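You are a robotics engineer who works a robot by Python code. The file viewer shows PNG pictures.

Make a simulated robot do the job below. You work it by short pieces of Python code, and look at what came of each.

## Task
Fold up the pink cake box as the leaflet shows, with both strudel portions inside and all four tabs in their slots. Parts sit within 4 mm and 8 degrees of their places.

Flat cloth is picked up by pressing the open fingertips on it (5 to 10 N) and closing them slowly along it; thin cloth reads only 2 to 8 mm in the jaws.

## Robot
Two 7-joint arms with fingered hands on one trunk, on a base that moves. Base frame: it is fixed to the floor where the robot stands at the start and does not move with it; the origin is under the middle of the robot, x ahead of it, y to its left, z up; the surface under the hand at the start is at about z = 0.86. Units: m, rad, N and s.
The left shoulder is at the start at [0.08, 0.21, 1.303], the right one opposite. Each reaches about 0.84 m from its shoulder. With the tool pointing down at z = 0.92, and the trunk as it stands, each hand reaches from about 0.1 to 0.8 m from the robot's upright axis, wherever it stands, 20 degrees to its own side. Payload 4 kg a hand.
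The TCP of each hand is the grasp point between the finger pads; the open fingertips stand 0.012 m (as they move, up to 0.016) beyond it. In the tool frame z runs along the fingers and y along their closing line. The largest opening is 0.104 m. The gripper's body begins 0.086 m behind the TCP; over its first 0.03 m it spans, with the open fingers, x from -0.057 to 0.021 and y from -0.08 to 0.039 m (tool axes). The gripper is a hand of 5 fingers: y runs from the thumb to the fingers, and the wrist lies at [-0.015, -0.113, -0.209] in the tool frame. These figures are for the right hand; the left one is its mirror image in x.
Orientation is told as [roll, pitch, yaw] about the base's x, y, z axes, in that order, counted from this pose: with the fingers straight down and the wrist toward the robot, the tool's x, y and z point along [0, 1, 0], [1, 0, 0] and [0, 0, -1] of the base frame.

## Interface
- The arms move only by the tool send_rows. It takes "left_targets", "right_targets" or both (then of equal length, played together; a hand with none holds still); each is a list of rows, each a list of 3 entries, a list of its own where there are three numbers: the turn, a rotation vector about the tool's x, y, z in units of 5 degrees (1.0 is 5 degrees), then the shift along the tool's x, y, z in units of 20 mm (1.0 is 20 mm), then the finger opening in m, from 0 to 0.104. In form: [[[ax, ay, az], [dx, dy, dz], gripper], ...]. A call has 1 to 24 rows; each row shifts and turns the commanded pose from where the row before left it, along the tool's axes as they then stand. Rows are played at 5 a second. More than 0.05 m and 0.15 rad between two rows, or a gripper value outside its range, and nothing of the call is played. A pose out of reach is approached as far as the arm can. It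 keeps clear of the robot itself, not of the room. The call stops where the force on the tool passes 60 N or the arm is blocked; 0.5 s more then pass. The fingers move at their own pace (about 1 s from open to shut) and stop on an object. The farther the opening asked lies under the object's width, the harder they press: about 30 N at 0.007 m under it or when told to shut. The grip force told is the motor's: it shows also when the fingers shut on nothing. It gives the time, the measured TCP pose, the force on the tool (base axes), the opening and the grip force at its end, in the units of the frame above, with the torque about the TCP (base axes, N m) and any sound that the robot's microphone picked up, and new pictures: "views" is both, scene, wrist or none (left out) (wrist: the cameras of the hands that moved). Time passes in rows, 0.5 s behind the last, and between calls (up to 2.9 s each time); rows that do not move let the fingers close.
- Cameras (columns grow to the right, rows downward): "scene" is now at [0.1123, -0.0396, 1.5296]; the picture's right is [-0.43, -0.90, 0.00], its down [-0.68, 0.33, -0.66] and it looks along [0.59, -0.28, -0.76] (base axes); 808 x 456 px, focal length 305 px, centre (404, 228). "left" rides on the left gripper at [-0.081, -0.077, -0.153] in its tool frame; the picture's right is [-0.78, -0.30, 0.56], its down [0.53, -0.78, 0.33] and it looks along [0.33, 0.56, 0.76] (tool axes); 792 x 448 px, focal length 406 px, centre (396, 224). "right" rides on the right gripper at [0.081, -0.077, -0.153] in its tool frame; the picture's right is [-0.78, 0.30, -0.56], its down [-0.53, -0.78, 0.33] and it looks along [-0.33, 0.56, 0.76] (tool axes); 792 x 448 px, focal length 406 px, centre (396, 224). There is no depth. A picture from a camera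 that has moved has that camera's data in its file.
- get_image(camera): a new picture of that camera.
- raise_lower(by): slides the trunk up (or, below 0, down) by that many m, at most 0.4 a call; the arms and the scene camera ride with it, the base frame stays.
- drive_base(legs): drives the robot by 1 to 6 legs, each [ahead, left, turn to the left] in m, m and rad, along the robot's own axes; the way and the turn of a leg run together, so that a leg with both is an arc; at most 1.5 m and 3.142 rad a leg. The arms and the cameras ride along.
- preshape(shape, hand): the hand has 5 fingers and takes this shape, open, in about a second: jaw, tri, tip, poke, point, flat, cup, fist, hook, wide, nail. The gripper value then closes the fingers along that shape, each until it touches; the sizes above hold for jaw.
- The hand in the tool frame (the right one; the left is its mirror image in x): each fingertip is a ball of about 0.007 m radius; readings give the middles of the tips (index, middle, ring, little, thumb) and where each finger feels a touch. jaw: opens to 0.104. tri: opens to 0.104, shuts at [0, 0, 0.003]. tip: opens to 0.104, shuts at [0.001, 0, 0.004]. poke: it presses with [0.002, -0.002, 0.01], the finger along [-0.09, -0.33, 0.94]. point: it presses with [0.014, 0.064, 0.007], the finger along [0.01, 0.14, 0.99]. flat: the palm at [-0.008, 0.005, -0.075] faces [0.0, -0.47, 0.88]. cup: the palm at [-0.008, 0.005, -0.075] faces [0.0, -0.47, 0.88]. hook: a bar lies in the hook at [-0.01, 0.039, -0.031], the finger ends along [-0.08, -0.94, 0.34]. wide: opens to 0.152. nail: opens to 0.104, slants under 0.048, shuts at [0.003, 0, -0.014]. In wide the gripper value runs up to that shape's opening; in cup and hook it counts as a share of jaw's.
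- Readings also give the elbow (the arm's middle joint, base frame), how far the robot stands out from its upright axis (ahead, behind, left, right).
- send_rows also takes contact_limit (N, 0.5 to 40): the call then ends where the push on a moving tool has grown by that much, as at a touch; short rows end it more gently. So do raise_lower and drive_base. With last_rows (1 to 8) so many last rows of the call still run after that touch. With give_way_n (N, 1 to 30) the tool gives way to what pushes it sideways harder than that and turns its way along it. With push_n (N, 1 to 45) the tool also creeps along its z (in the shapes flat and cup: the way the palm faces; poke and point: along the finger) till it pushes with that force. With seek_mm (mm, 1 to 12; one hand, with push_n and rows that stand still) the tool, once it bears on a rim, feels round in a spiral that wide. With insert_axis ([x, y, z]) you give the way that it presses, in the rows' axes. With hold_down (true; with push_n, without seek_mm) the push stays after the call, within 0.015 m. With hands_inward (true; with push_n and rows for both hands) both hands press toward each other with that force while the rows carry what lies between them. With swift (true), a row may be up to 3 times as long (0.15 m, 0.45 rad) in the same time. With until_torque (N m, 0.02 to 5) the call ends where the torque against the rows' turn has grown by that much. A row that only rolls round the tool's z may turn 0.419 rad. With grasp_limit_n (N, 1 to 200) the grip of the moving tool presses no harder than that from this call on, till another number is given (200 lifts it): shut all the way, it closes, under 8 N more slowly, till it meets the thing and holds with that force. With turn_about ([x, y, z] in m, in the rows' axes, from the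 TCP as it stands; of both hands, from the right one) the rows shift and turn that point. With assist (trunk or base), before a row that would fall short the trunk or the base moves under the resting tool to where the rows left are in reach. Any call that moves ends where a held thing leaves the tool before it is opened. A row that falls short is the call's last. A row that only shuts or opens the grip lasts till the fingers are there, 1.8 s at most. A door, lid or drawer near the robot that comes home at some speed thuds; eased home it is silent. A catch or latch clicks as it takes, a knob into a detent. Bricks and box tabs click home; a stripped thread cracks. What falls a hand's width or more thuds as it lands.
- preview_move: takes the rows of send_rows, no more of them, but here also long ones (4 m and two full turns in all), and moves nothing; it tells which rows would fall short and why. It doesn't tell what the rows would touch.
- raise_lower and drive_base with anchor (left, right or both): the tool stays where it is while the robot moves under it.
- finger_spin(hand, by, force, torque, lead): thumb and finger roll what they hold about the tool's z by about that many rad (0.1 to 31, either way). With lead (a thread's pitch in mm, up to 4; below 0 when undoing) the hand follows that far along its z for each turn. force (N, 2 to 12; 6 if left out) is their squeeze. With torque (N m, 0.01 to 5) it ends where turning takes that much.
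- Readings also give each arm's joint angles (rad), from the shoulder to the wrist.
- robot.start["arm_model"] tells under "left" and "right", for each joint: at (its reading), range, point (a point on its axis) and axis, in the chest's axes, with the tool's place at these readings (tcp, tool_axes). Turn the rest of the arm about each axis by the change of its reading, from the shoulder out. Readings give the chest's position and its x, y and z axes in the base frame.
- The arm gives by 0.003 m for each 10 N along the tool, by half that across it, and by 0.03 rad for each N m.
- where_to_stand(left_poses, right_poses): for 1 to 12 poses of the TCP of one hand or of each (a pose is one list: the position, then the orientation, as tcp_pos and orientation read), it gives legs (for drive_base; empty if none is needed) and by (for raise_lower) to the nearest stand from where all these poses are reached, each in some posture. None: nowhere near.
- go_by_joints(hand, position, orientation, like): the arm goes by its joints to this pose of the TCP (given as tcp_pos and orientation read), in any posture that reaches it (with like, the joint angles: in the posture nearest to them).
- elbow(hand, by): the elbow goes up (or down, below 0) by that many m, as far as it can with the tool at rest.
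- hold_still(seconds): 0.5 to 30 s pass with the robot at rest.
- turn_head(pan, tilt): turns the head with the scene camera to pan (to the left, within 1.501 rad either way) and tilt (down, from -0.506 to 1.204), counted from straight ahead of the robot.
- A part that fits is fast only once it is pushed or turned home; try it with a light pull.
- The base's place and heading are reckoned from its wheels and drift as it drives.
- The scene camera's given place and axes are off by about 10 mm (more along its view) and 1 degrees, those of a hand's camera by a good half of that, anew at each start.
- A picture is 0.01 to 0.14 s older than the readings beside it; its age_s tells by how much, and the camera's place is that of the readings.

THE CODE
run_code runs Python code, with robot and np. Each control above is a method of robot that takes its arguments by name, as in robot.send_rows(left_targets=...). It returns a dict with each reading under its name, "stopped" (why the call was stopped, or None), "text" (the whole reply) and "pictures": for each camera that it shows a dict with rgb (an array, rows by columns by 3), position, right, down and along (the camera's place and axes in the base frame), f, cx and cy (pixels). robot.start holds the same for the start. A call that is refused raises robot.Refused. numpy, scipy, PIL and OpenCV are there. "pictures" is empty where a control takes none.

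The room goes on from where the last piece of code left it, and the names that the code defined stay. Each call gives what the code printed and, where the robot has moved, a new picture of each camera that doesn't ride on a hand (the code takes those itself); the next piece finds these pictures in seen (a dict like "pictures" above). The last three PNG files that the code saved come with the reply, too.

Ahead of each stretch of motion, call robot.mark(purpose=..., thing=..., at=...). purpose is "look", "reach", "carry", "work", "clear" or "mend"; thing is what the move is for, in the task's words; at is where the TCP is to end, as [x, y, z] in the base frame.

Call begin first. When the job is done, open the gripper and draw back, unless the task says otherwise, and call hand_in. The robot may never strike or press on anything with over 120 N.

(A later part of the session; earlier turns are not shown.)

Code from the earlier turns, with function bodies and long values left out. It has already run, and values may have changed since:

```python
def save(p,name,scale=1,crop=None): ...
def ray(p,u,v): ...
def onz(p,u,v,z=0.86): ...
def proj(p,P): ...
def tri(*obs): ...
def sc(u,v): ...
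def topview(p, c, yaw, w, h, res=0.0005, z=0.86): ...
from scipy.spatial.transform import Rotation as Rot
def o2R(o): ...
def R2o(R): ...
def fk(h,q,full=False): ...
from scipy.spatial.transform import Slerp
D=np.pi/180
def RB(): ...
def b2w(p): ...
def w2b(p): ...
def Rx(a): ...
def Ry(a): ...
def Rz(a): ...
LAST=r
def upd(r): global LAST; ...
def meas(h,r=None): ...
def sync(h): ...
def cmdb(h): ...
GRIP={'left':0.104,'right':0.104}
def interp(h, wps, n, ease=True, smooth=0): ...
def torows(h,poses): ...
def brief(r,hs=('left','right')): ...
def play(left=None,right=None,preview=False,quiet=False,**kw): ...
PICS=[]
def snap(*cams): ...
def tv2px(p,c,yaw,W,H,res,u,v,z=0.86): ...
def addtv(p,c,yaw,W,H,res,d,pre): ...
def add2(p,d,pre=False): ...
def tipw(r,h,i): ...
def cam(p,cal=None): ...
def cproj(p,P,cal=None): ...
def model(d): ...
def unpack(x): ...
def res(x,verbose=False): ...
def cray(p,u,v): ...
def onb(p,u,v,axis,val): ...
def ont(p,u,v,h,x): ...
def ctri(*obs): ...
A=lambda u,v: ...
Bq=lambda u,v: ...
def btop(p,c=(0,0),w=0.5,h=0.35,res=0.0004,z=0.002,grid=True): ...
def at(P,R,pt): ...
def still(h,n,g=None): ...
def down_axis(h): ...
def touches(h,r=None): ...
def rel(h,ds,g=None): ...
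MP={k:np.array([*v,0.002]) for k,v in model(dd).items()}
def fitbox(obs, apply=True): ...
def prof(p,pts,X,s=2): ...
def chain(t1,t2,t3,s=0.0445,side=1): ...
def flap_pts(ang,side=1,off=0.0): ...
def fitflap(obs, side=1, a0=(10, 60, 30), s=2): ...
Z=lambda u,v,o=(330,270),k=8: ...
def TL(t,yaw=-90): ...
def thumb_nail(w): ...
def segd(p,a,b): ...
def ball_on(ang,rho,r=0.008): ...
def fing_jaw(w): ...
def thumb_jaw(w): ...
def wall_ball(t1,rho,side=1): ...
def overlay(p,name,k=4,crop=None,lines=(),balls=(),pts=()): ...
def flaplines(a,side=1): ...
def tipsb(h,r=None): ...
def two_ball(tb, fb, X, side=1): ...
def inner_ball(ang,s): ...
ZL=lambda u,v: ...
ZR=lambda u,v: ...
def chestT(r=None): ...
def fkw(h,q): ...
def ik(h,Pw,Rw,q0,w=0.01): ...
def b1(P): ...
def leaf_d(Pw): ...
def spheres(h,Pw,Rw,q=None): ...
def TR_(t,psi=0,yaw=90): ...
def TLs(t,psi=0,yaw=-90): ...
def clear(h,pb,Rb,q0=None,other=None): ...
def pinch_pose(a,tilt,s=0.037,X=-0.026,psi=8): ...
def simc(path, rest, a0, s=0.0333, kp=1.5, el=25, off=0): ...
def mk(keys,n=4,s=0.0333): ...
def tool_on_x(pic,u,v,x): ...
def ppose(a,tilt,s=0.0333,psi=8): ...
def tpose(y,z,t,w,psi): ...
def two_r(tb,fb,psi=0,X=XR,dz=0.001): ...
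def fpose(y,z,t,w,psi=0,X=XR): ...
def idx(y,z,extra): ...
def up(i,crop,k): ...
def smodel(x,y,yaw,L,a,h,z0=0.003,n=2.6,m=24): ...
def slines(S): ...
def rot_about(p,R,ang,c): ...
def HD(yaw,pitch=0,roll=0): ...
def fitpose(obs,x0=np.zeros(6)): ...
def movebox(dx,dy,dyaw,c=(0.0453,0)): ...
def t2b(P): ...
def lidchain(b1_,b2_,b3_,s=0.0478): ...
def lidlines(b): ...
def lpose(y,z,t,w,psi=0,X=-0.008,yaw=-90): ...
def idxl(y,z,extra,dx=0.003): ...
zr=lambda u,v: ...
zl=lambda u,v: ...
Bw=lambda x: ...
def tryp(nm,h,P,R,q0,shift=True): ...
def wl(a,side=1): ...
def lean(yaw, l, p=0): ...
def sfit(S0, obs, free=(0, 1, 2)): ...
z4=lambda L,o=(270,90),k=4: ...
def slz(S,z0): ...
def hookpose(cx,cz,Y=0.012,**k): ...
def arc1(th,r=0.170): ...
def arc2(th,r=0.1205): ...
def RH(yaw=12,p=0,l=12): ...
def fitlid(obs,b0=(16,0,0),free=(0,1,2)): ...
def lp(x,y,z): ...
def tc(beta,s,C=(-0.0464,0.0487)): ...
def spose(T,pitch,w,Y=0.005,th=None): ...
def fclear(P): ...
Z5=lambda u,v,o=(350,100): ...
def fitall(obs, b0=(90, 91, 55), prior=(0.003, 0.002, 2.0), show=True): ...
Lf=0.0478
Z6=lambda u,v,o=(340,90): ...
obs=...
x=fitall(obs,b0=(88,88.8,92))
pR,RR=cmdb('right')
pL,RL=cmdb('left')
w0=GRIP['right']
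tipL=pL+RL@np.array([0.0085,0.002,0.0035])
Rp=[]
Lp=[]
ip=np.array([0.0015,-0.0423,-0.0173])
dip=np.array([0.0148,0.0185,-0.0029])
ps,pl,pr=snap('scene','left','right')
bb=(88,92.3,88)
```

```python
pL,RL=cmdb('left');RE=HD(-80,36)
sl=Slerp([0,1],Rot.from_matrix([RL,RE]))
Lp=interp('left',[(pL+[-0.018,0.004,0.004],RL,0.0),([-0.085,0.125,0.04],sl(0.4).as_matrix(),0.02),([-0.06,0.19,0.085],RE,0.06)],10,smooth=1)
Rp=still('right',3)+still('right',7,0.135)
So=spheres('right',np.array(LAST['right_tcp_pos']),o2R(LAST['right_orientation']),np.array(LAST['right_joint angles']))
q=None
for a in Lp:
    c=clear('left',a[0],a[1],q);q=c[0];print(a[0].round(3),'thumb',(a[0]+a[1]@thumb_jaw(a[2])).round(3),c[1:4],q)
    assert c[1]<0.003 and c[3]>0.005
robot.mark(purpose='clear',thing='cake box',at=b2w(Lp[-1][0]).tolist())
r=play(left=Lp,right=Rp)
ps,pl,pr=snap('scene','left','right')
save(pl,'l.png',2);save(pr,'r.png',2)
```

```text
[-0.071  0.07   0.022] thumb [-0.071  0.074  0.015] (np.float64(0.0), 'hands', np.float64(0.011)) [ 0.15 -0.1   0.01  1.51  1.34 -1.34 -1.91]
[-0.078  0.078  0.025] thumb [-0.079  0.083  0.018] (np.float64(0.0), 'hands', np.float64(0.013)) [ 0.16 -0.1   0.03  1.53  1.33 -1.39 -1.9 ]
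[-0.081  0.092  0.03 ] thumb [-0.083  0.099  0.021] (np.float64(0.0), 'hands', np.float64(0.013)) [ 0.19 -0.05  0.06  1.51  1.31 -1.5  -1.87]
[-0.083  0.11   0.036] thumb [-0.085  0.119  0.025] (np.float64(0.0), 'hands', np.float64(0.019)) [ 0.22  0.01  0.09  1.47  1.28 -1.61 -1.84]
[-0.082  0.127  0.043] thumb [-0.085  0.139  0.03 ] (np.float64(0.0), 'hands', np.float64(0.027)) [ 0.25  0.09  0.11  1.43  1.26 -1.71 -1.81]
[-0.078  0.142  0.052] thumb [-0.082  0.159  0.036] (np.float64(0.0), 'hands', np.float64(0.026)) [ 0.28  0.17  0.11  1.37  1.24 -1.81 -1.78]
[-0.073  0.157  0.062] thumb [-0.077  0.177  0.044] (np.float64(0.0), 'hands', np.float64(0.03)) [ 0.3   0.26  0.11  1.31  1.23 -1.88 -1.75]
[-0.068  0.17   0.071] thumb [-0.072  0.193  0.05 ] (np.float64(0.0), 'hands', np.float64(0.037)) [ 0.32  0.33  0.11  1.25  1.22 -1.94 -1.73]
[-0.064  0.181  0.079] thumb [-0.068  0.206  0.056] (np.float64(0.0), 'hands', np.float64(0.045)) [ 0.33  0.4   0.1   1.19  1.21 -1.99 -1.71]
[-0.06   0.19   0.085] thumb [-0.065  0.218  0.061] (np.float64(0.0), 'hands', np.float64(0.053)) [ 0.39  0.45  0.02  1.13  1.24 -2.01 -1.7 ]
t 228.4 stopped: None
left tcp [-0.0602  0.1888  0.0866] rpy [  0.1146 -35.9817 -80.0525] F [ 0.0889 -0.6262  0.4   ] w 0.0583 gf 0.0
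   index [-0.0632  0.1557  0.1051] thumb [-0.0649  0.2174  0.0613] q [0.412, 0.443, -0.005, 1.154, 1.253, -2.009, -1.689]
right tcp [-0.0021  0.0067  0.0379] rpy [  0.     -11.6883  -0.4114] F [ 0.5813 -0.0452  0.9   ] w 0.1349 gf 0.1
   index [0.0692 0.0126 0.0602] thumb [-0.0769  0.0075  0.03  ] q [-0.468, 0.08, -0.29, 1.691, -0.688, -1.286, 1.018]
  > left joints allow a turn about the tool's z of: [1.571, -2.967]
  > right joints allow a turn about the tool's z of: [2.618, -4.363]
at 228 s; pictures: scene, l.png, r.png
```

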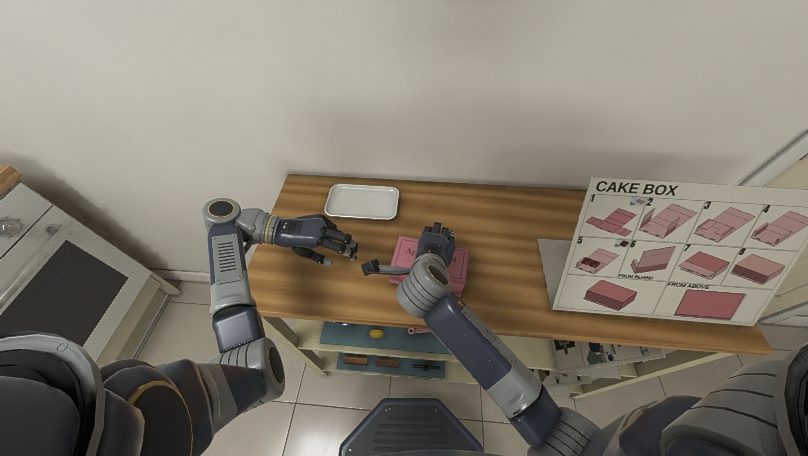

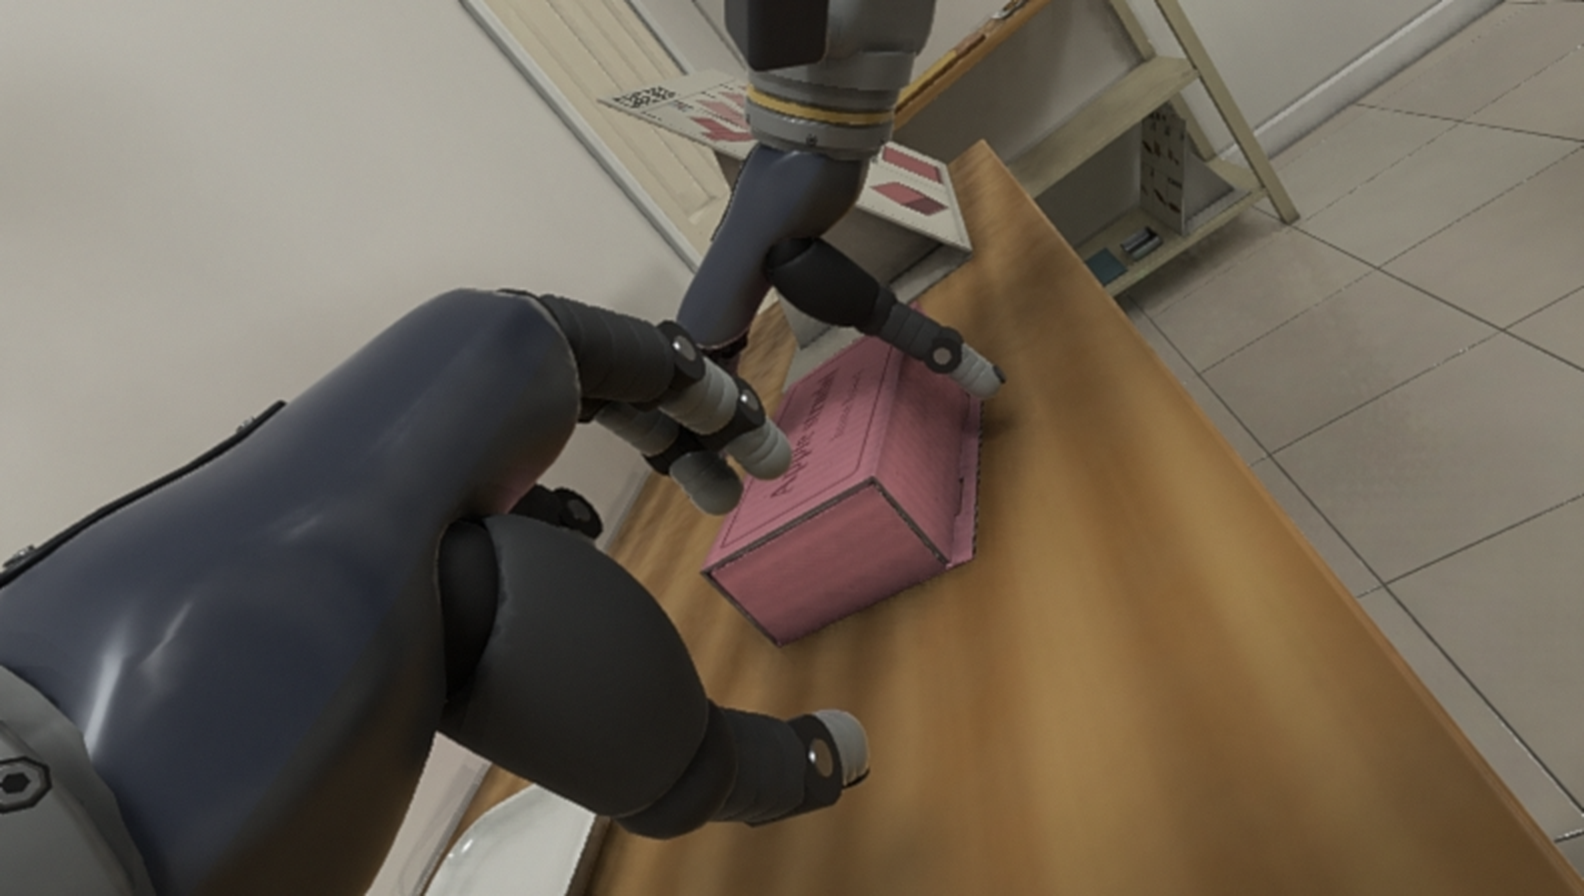

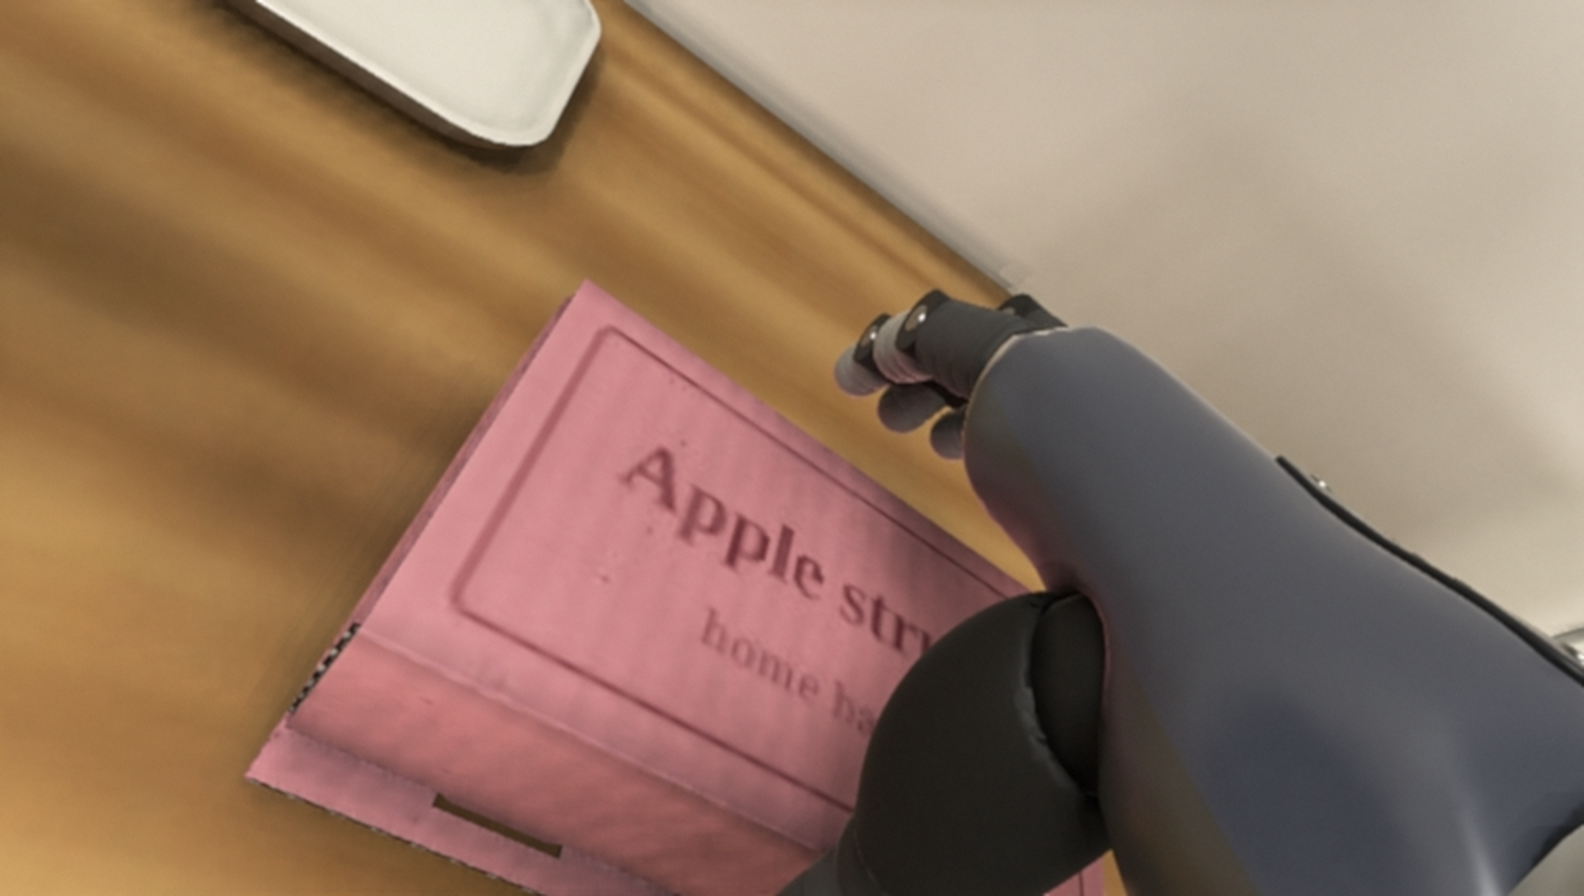

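```python
pR,RR=cmdb('right');pL,RL=cmdb('left');RE2=HD(55,28)
sl=Slerp([0,1],Rot.from_matrix([RR,RE2]))
Rp=interp('right',[(pR+[-0.002,0,0.05],RR,0.135),([-0.03,-0.06,0.125],sl(0.35).as_matrix(),0.135),([-0.085,-0.175,0.135],RE2,0.135)],13,smooth=1)
Lp=interp('left',[([-0.075,0.205,0.135],HD(-66,32),0.104)],13)
q=None;qr=None
for a,b_ in zip(Lp,Rp):
    cr=clear('right',b_[0],b_[1],qr);qr=cr[0]
    So=spheres('right',b2w(b_[0]),RB()@b_[1],qr)
    c=clear('left',a[0],a[1],q,So);q=c[0]
    print(b_[0].round(3),cr[1],cr[5],c[1],c[3],qr)
    assert cr[5]>0.04 and c[3]>0.02 and cr[1]<0.003 and c[1]<0.003
robot.mark(purpose='clear',thing='cake box',at=b2w(Rp[-1][0]).tolist())
r=play(left=Lp,right=Rp)
ps,pl,pr=snap('scene','left','right')
save(ps,'s.png',2);save(pl,'l.png',2);save(pr,'r.png',2)
```

```text
[-0.003  0.006  0.059] 0.0 0.224 0.0 0.061 [-0.46  0.1  -0.29  1.74 -0.66 -1.34  0.97]
[-0.005  0.003  0.079] 0.0 0.221 0.0 0.072 [-0.46  0.12 -0.29  1.8  -0.65 -1.4   0.92]
[-0.009 -0.008  0.094] 0.0 0.211 0.0 0.097 [-0.44  0.06 -0.27  1.9  -0.62 -1.35  0.82]
[-0.016 -0.025  0.105] 0.0 0.198 0.0 0.129 [-0.41 -0.04 -0.23  2.01 -0.55 -1.25  0.68]
[-0.024 -0.044  0.115] 0.0001 0.183 0.0 0.165 [-0.38 -0.15 -0.16  2.12 -0.43 -1.14  0.51]
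[-0.032 -0.064  0.123] 0.0001 0.17 0.0 0.202 [-0.36 -0.25 -0.05  2.21 -0.25 -1.02  0.31]
[-0.041 -0.083  0.127] 0.0001 0.157 0.0 0.226 [-0.37 -0.36  0.1   2.26  0.01 -0.91  0.07]
[-0.05  -0.102  0.129] 0.0002 0.146 0.0 0.241 [-0.42 -0.46  0.29  2.29  0.33 -0.84 -0.18]
[-0.058 -0.12   0.13 ] 0.0002 0.137 0.0 0.256 [-0.49 -0.55  0.48  2.28  0.65 -0.8  -0.43]
[-0.066 -0.136  0.132] 0.0002 0.13 0.0 0.271 [-0.54 -0.63  0.63  2.26  0.96 -0.8  -0.66]
[-0.074 -0.151  0.133] 0.0001 0.125 0.0 0.285 [-0.56 -0.67  0.74  2.23  1.21 -0.85 -0.88]
[-0.08  -0.164  0.134] 0.0001 0.122 0.0 0.297 [-0.56 -0.69  0.83  2.2   1.39 -0.93 -1.03]
[-0.085 -0.175  0.135] 0.0 0.12 0.0 0.308 [-0.57 -0.7   0.89  2.16  1.51 -1.01 -1.14]
t 231.6 stopped: None
left tcp [-0.0744  0.2037  0.1349] rpy [ -0.3438 -31.971  -65.7859] F [-0.7605 -0.2677  0.3   ] w 0.1029 gf 0.1
   index [-0.0618  0.1543  0.1627] thumb [-0.0947  0.2486  0.1013] q [0.45, 0.326, 0.068, 1.525, 1.26, -1.962, -1.403]
right tcp [-0.0857 -0.1734  0.1351] rpy [  0.     -28.0176  55.0509] F [-0.0445  0.3131 -0.4   ] w 0.1349 gf 0.0
   index [-0.0554 -0.1188  0.1765] thumb [-0.1257 -0.2303  0.1065] q [-0.565, -0.716, 0.881, 2.178, 1.504, -0.99, -1.138]
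  > left joints allow a turn about the tool's z of: [2.094, -2.618]
  > right joints allow a turn about the tool's z of: [1.222, -2.094]
at 232 s; pictures: scene, s.png, l.png, r.png
```

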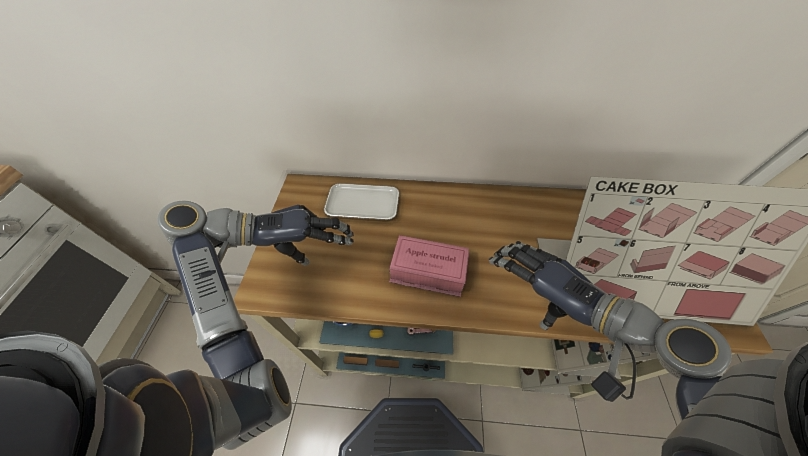

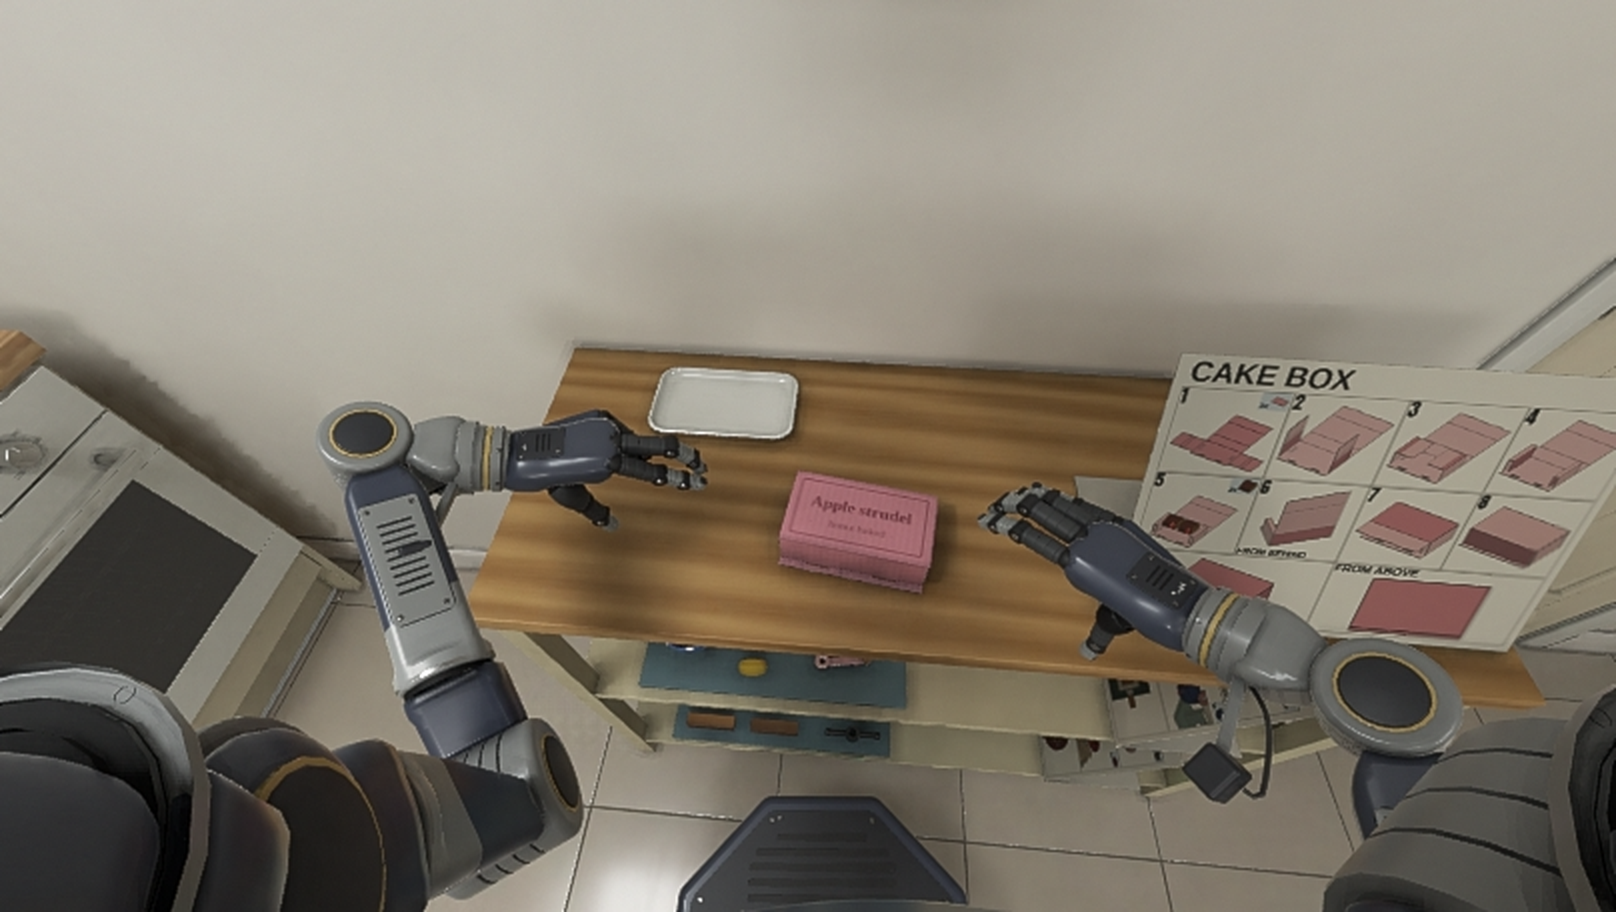

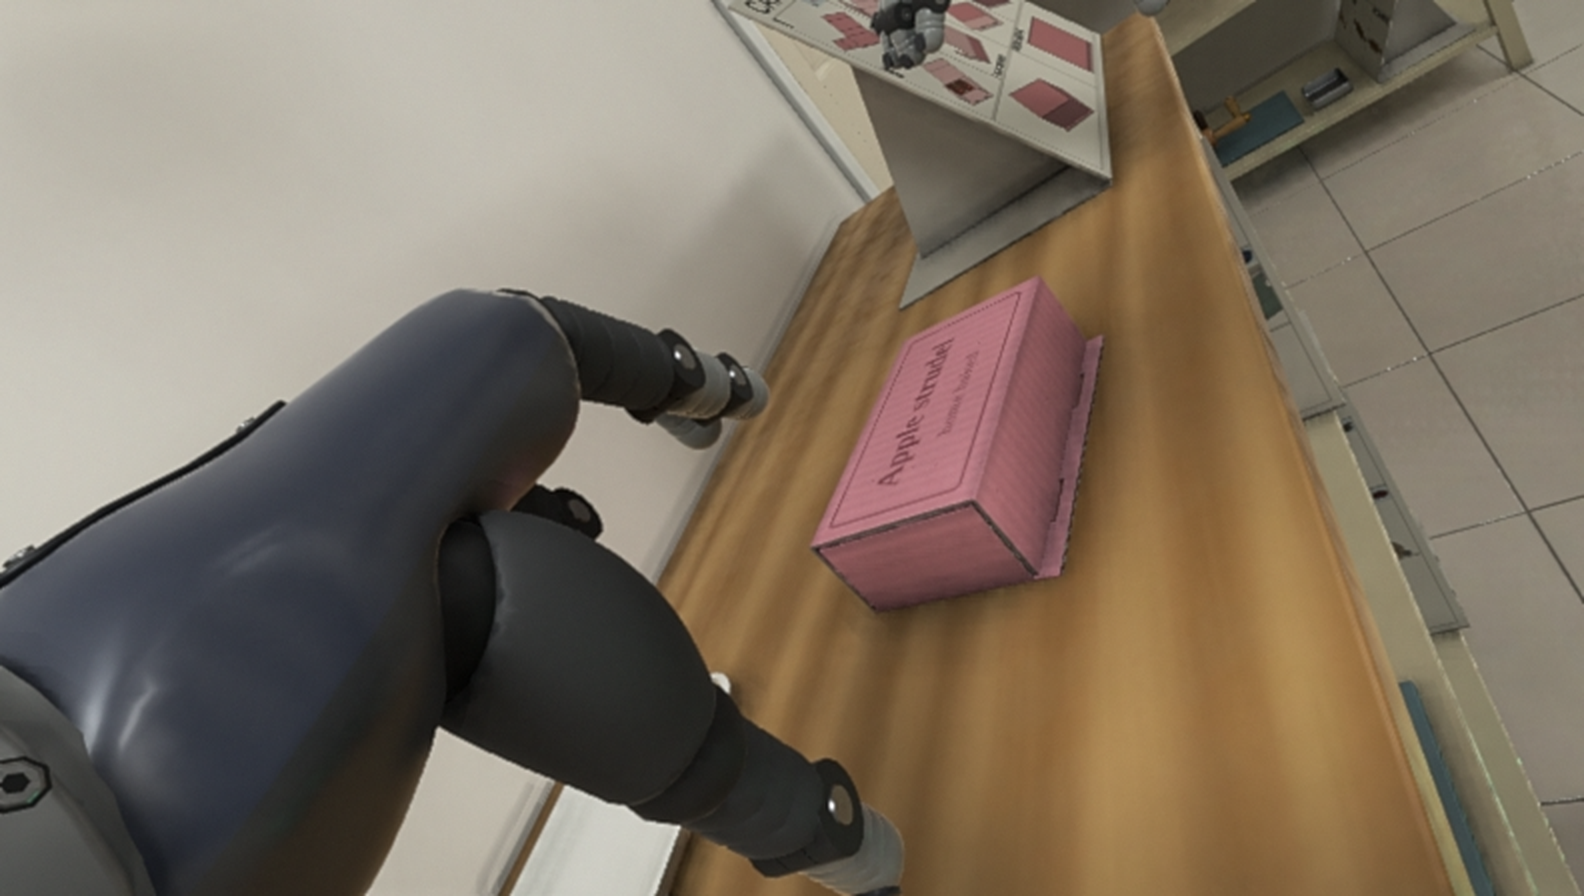

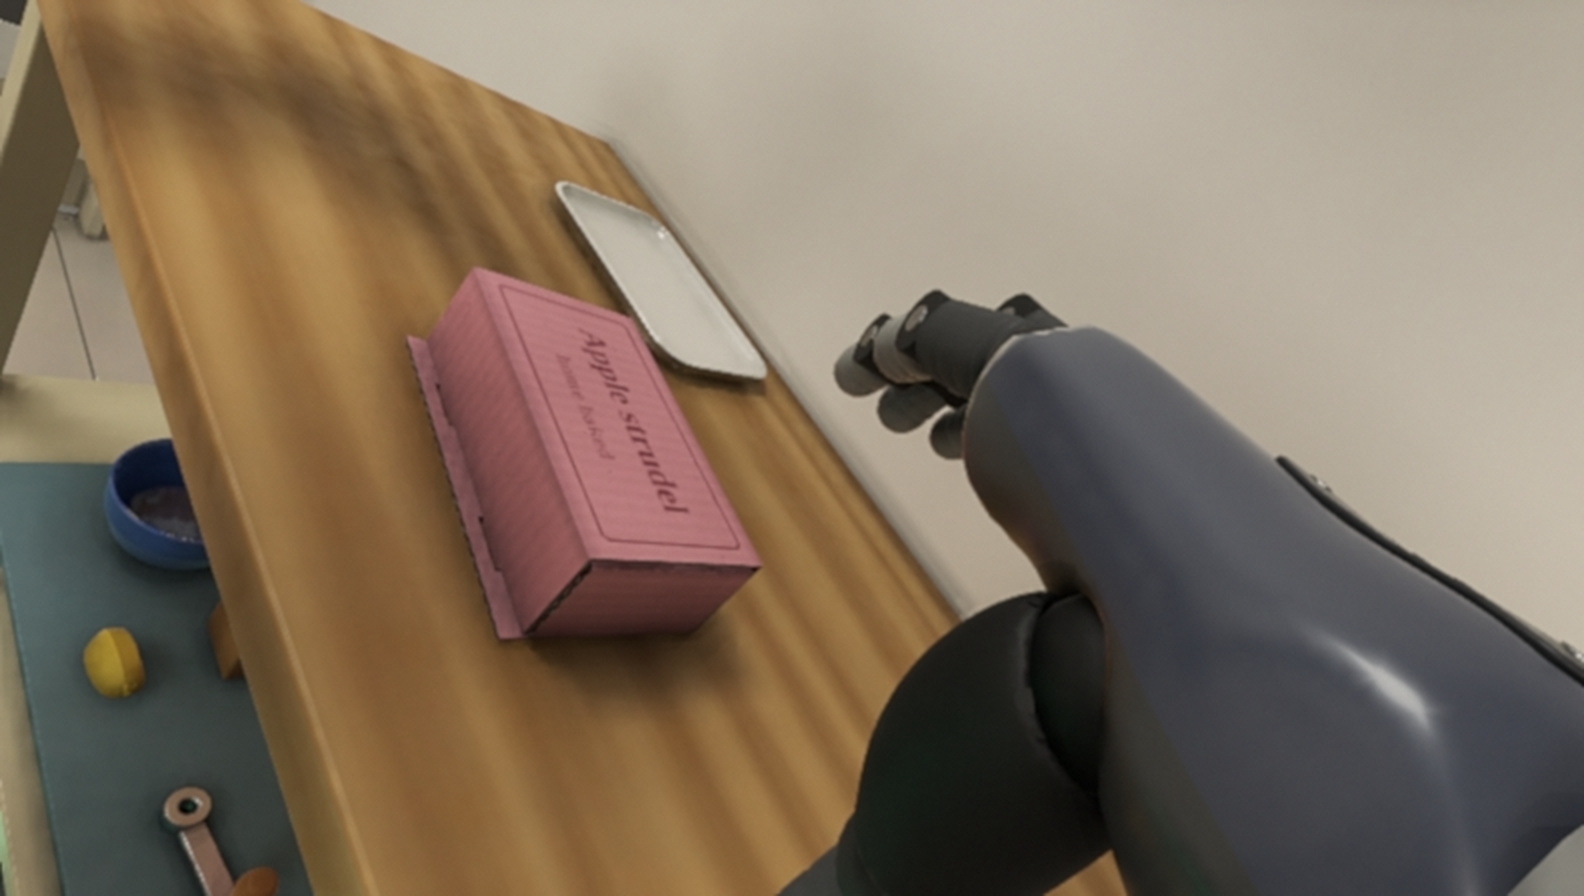

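```python
obs=[(pl,'FL',1059,574),(pl,'FR',1102,337),(pl,(2,0.0841,Lf),975,502),(pl,(1,0.0841,Lf),814,546),(pl,(2,-0.0841,Lf),1037,279),(pl,(3,0.0841,Lf),1038,574),(pl,(0,0.0841,Lf),876,609),(pl,(3,-0.0841,Lf),1086,342),(pl,(1,-0.0841,Lf),907,341),
     (pr,'FL',408,338),(pr,'FR',499,637),(pr,(2,0.0841,Lf),476,269),(pr,(2,-0.0841,Lf),590,560),(pr,(1,-0.0841,Lf),760,567),(pr,(1,0.0841,Lf),632,319),(pr,(3,-0.0841,Lf),523,634),(pr,(0,-0.0841,Lf),694,630),(pr,(3,0.0841,Lf),427,342)]
x=fitall(obs,b0=(89,91,89));print('tab tip',lidchain(*x[3:6],s=0.0498)[3])
movebox(x[0],x[1],x[2],c=(0,0))
W=lambda sgn,a:[[(-0.043,*chain(*a,side=sgn)[1]),(0.043,*chain(*a,side=sgn)[1])]]
save(pl,'l.png',7,(395,130,565,315));save(pr,'r.png',6,(195,125,395,330))
# leaflet and tray against the first picture
print([ (i,p['cam'],p['r']['clock'] if p.get('r') else None) for i,p in enumerate(PICS) if p['cam']=='scene'][:4])
```

```text
box [ 0.0005 -0.0014] -0.4 angles [88.3 92.1 89.2] +- [0.5 0.6 0.6] offs {'left': [0.0006, -0.0019, -0.0005], 'right': [-0.0006, 0.0019, -0.001]}
 res [ 0.1 -1.2  0.3 -0.2 -0.5 -1.4 -1.7  0.8  2.  -1.   0.4  1.2  0.1  1.6
  0.2  0.6 -1.   0.5  0.5 -1.   0.6 -0.1 -0.3 -0.8  0.2  0.   0.5  0.4
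 -0.5  0.3 -0.3  1.1 -0.5  0.8  0.6 -0.6]
 chain [[0.0453, 0.001], [0.0468, 0.0505], [-0.0449, 0.05], [-0.0453, 0.0022]]
tab tip [-0.0453  0.0002]
[(0, 'scene', 14.3), (7, 'scene', 21.5), (9, 'scene', 23.4), (12, 'scene', 25.4)]
at 232 s; pictures: l.png, r.png
```

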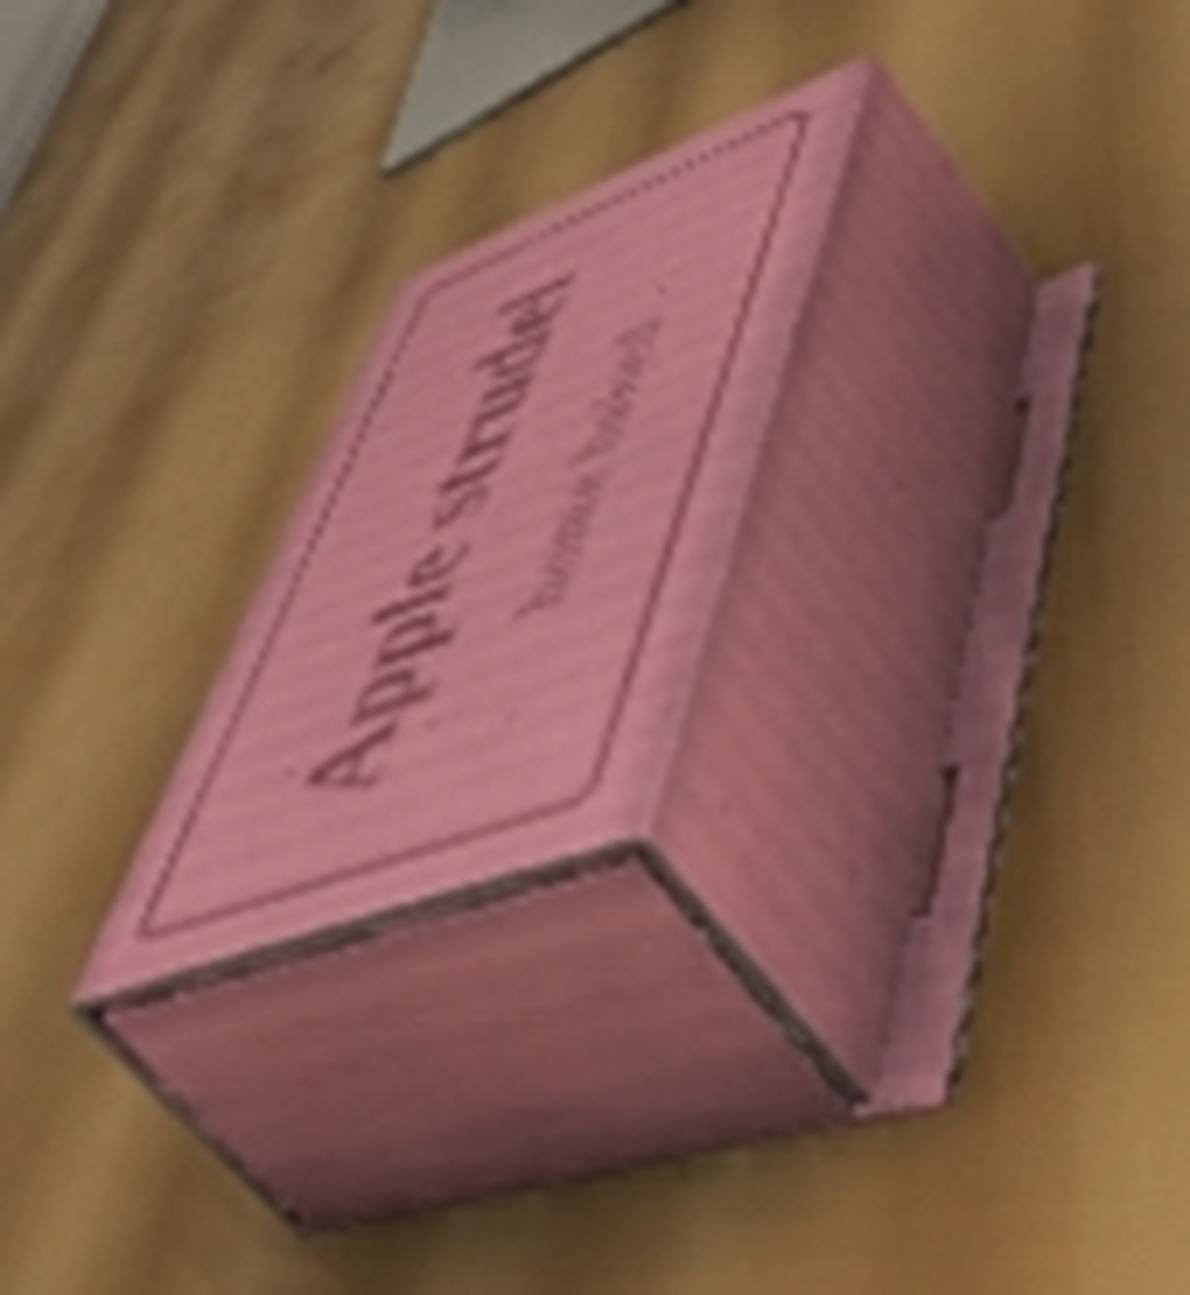

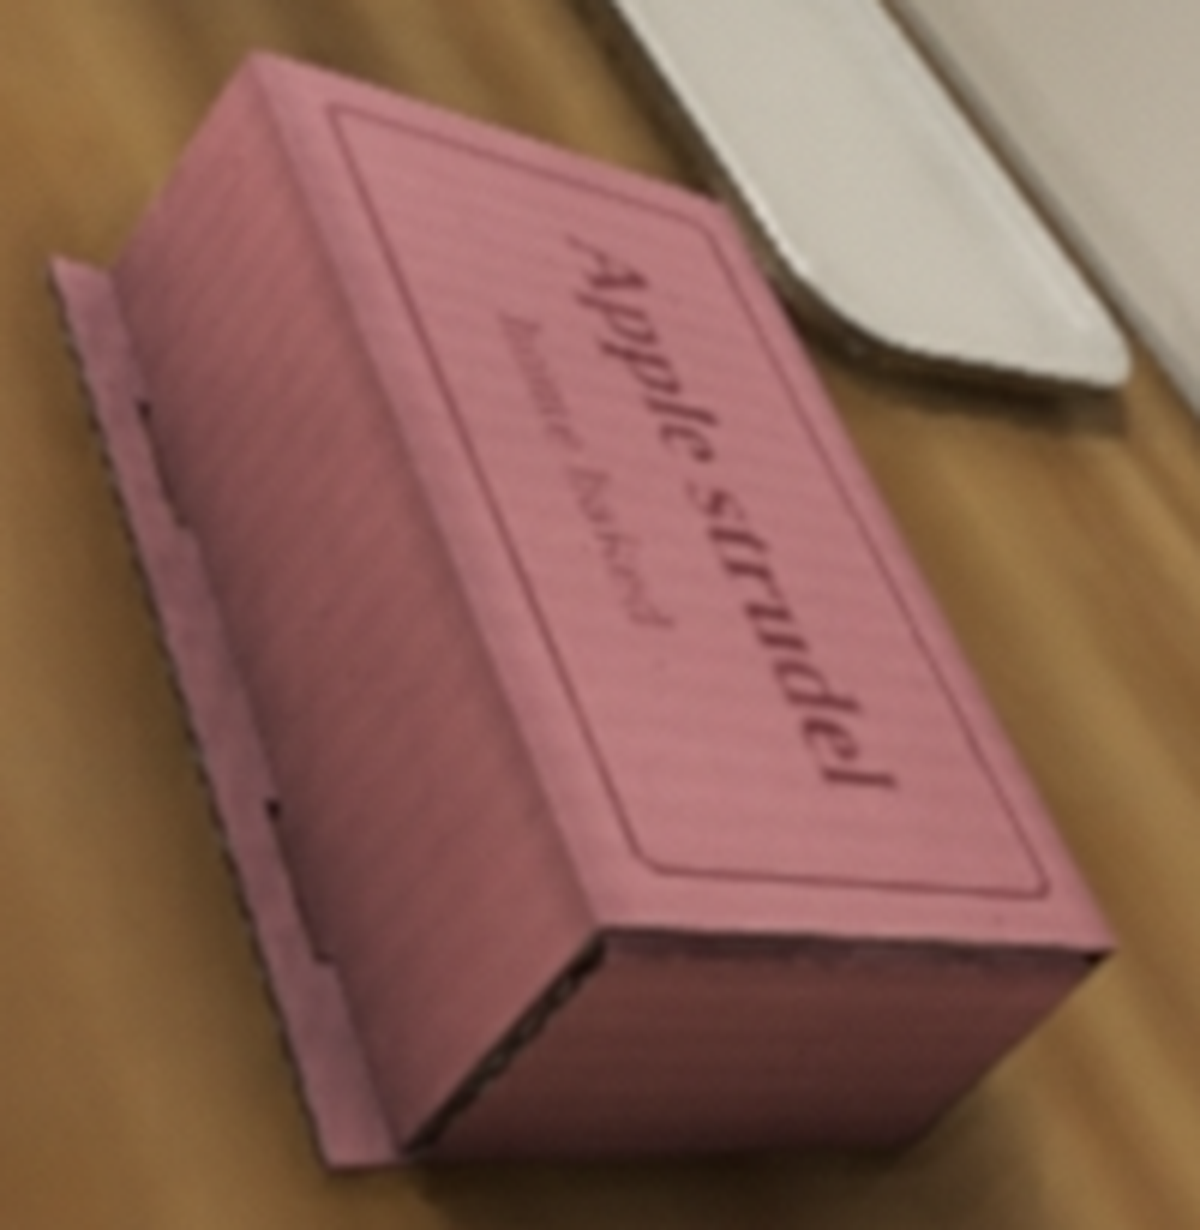

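Request:
hand_in()

```text
Handed in.
```

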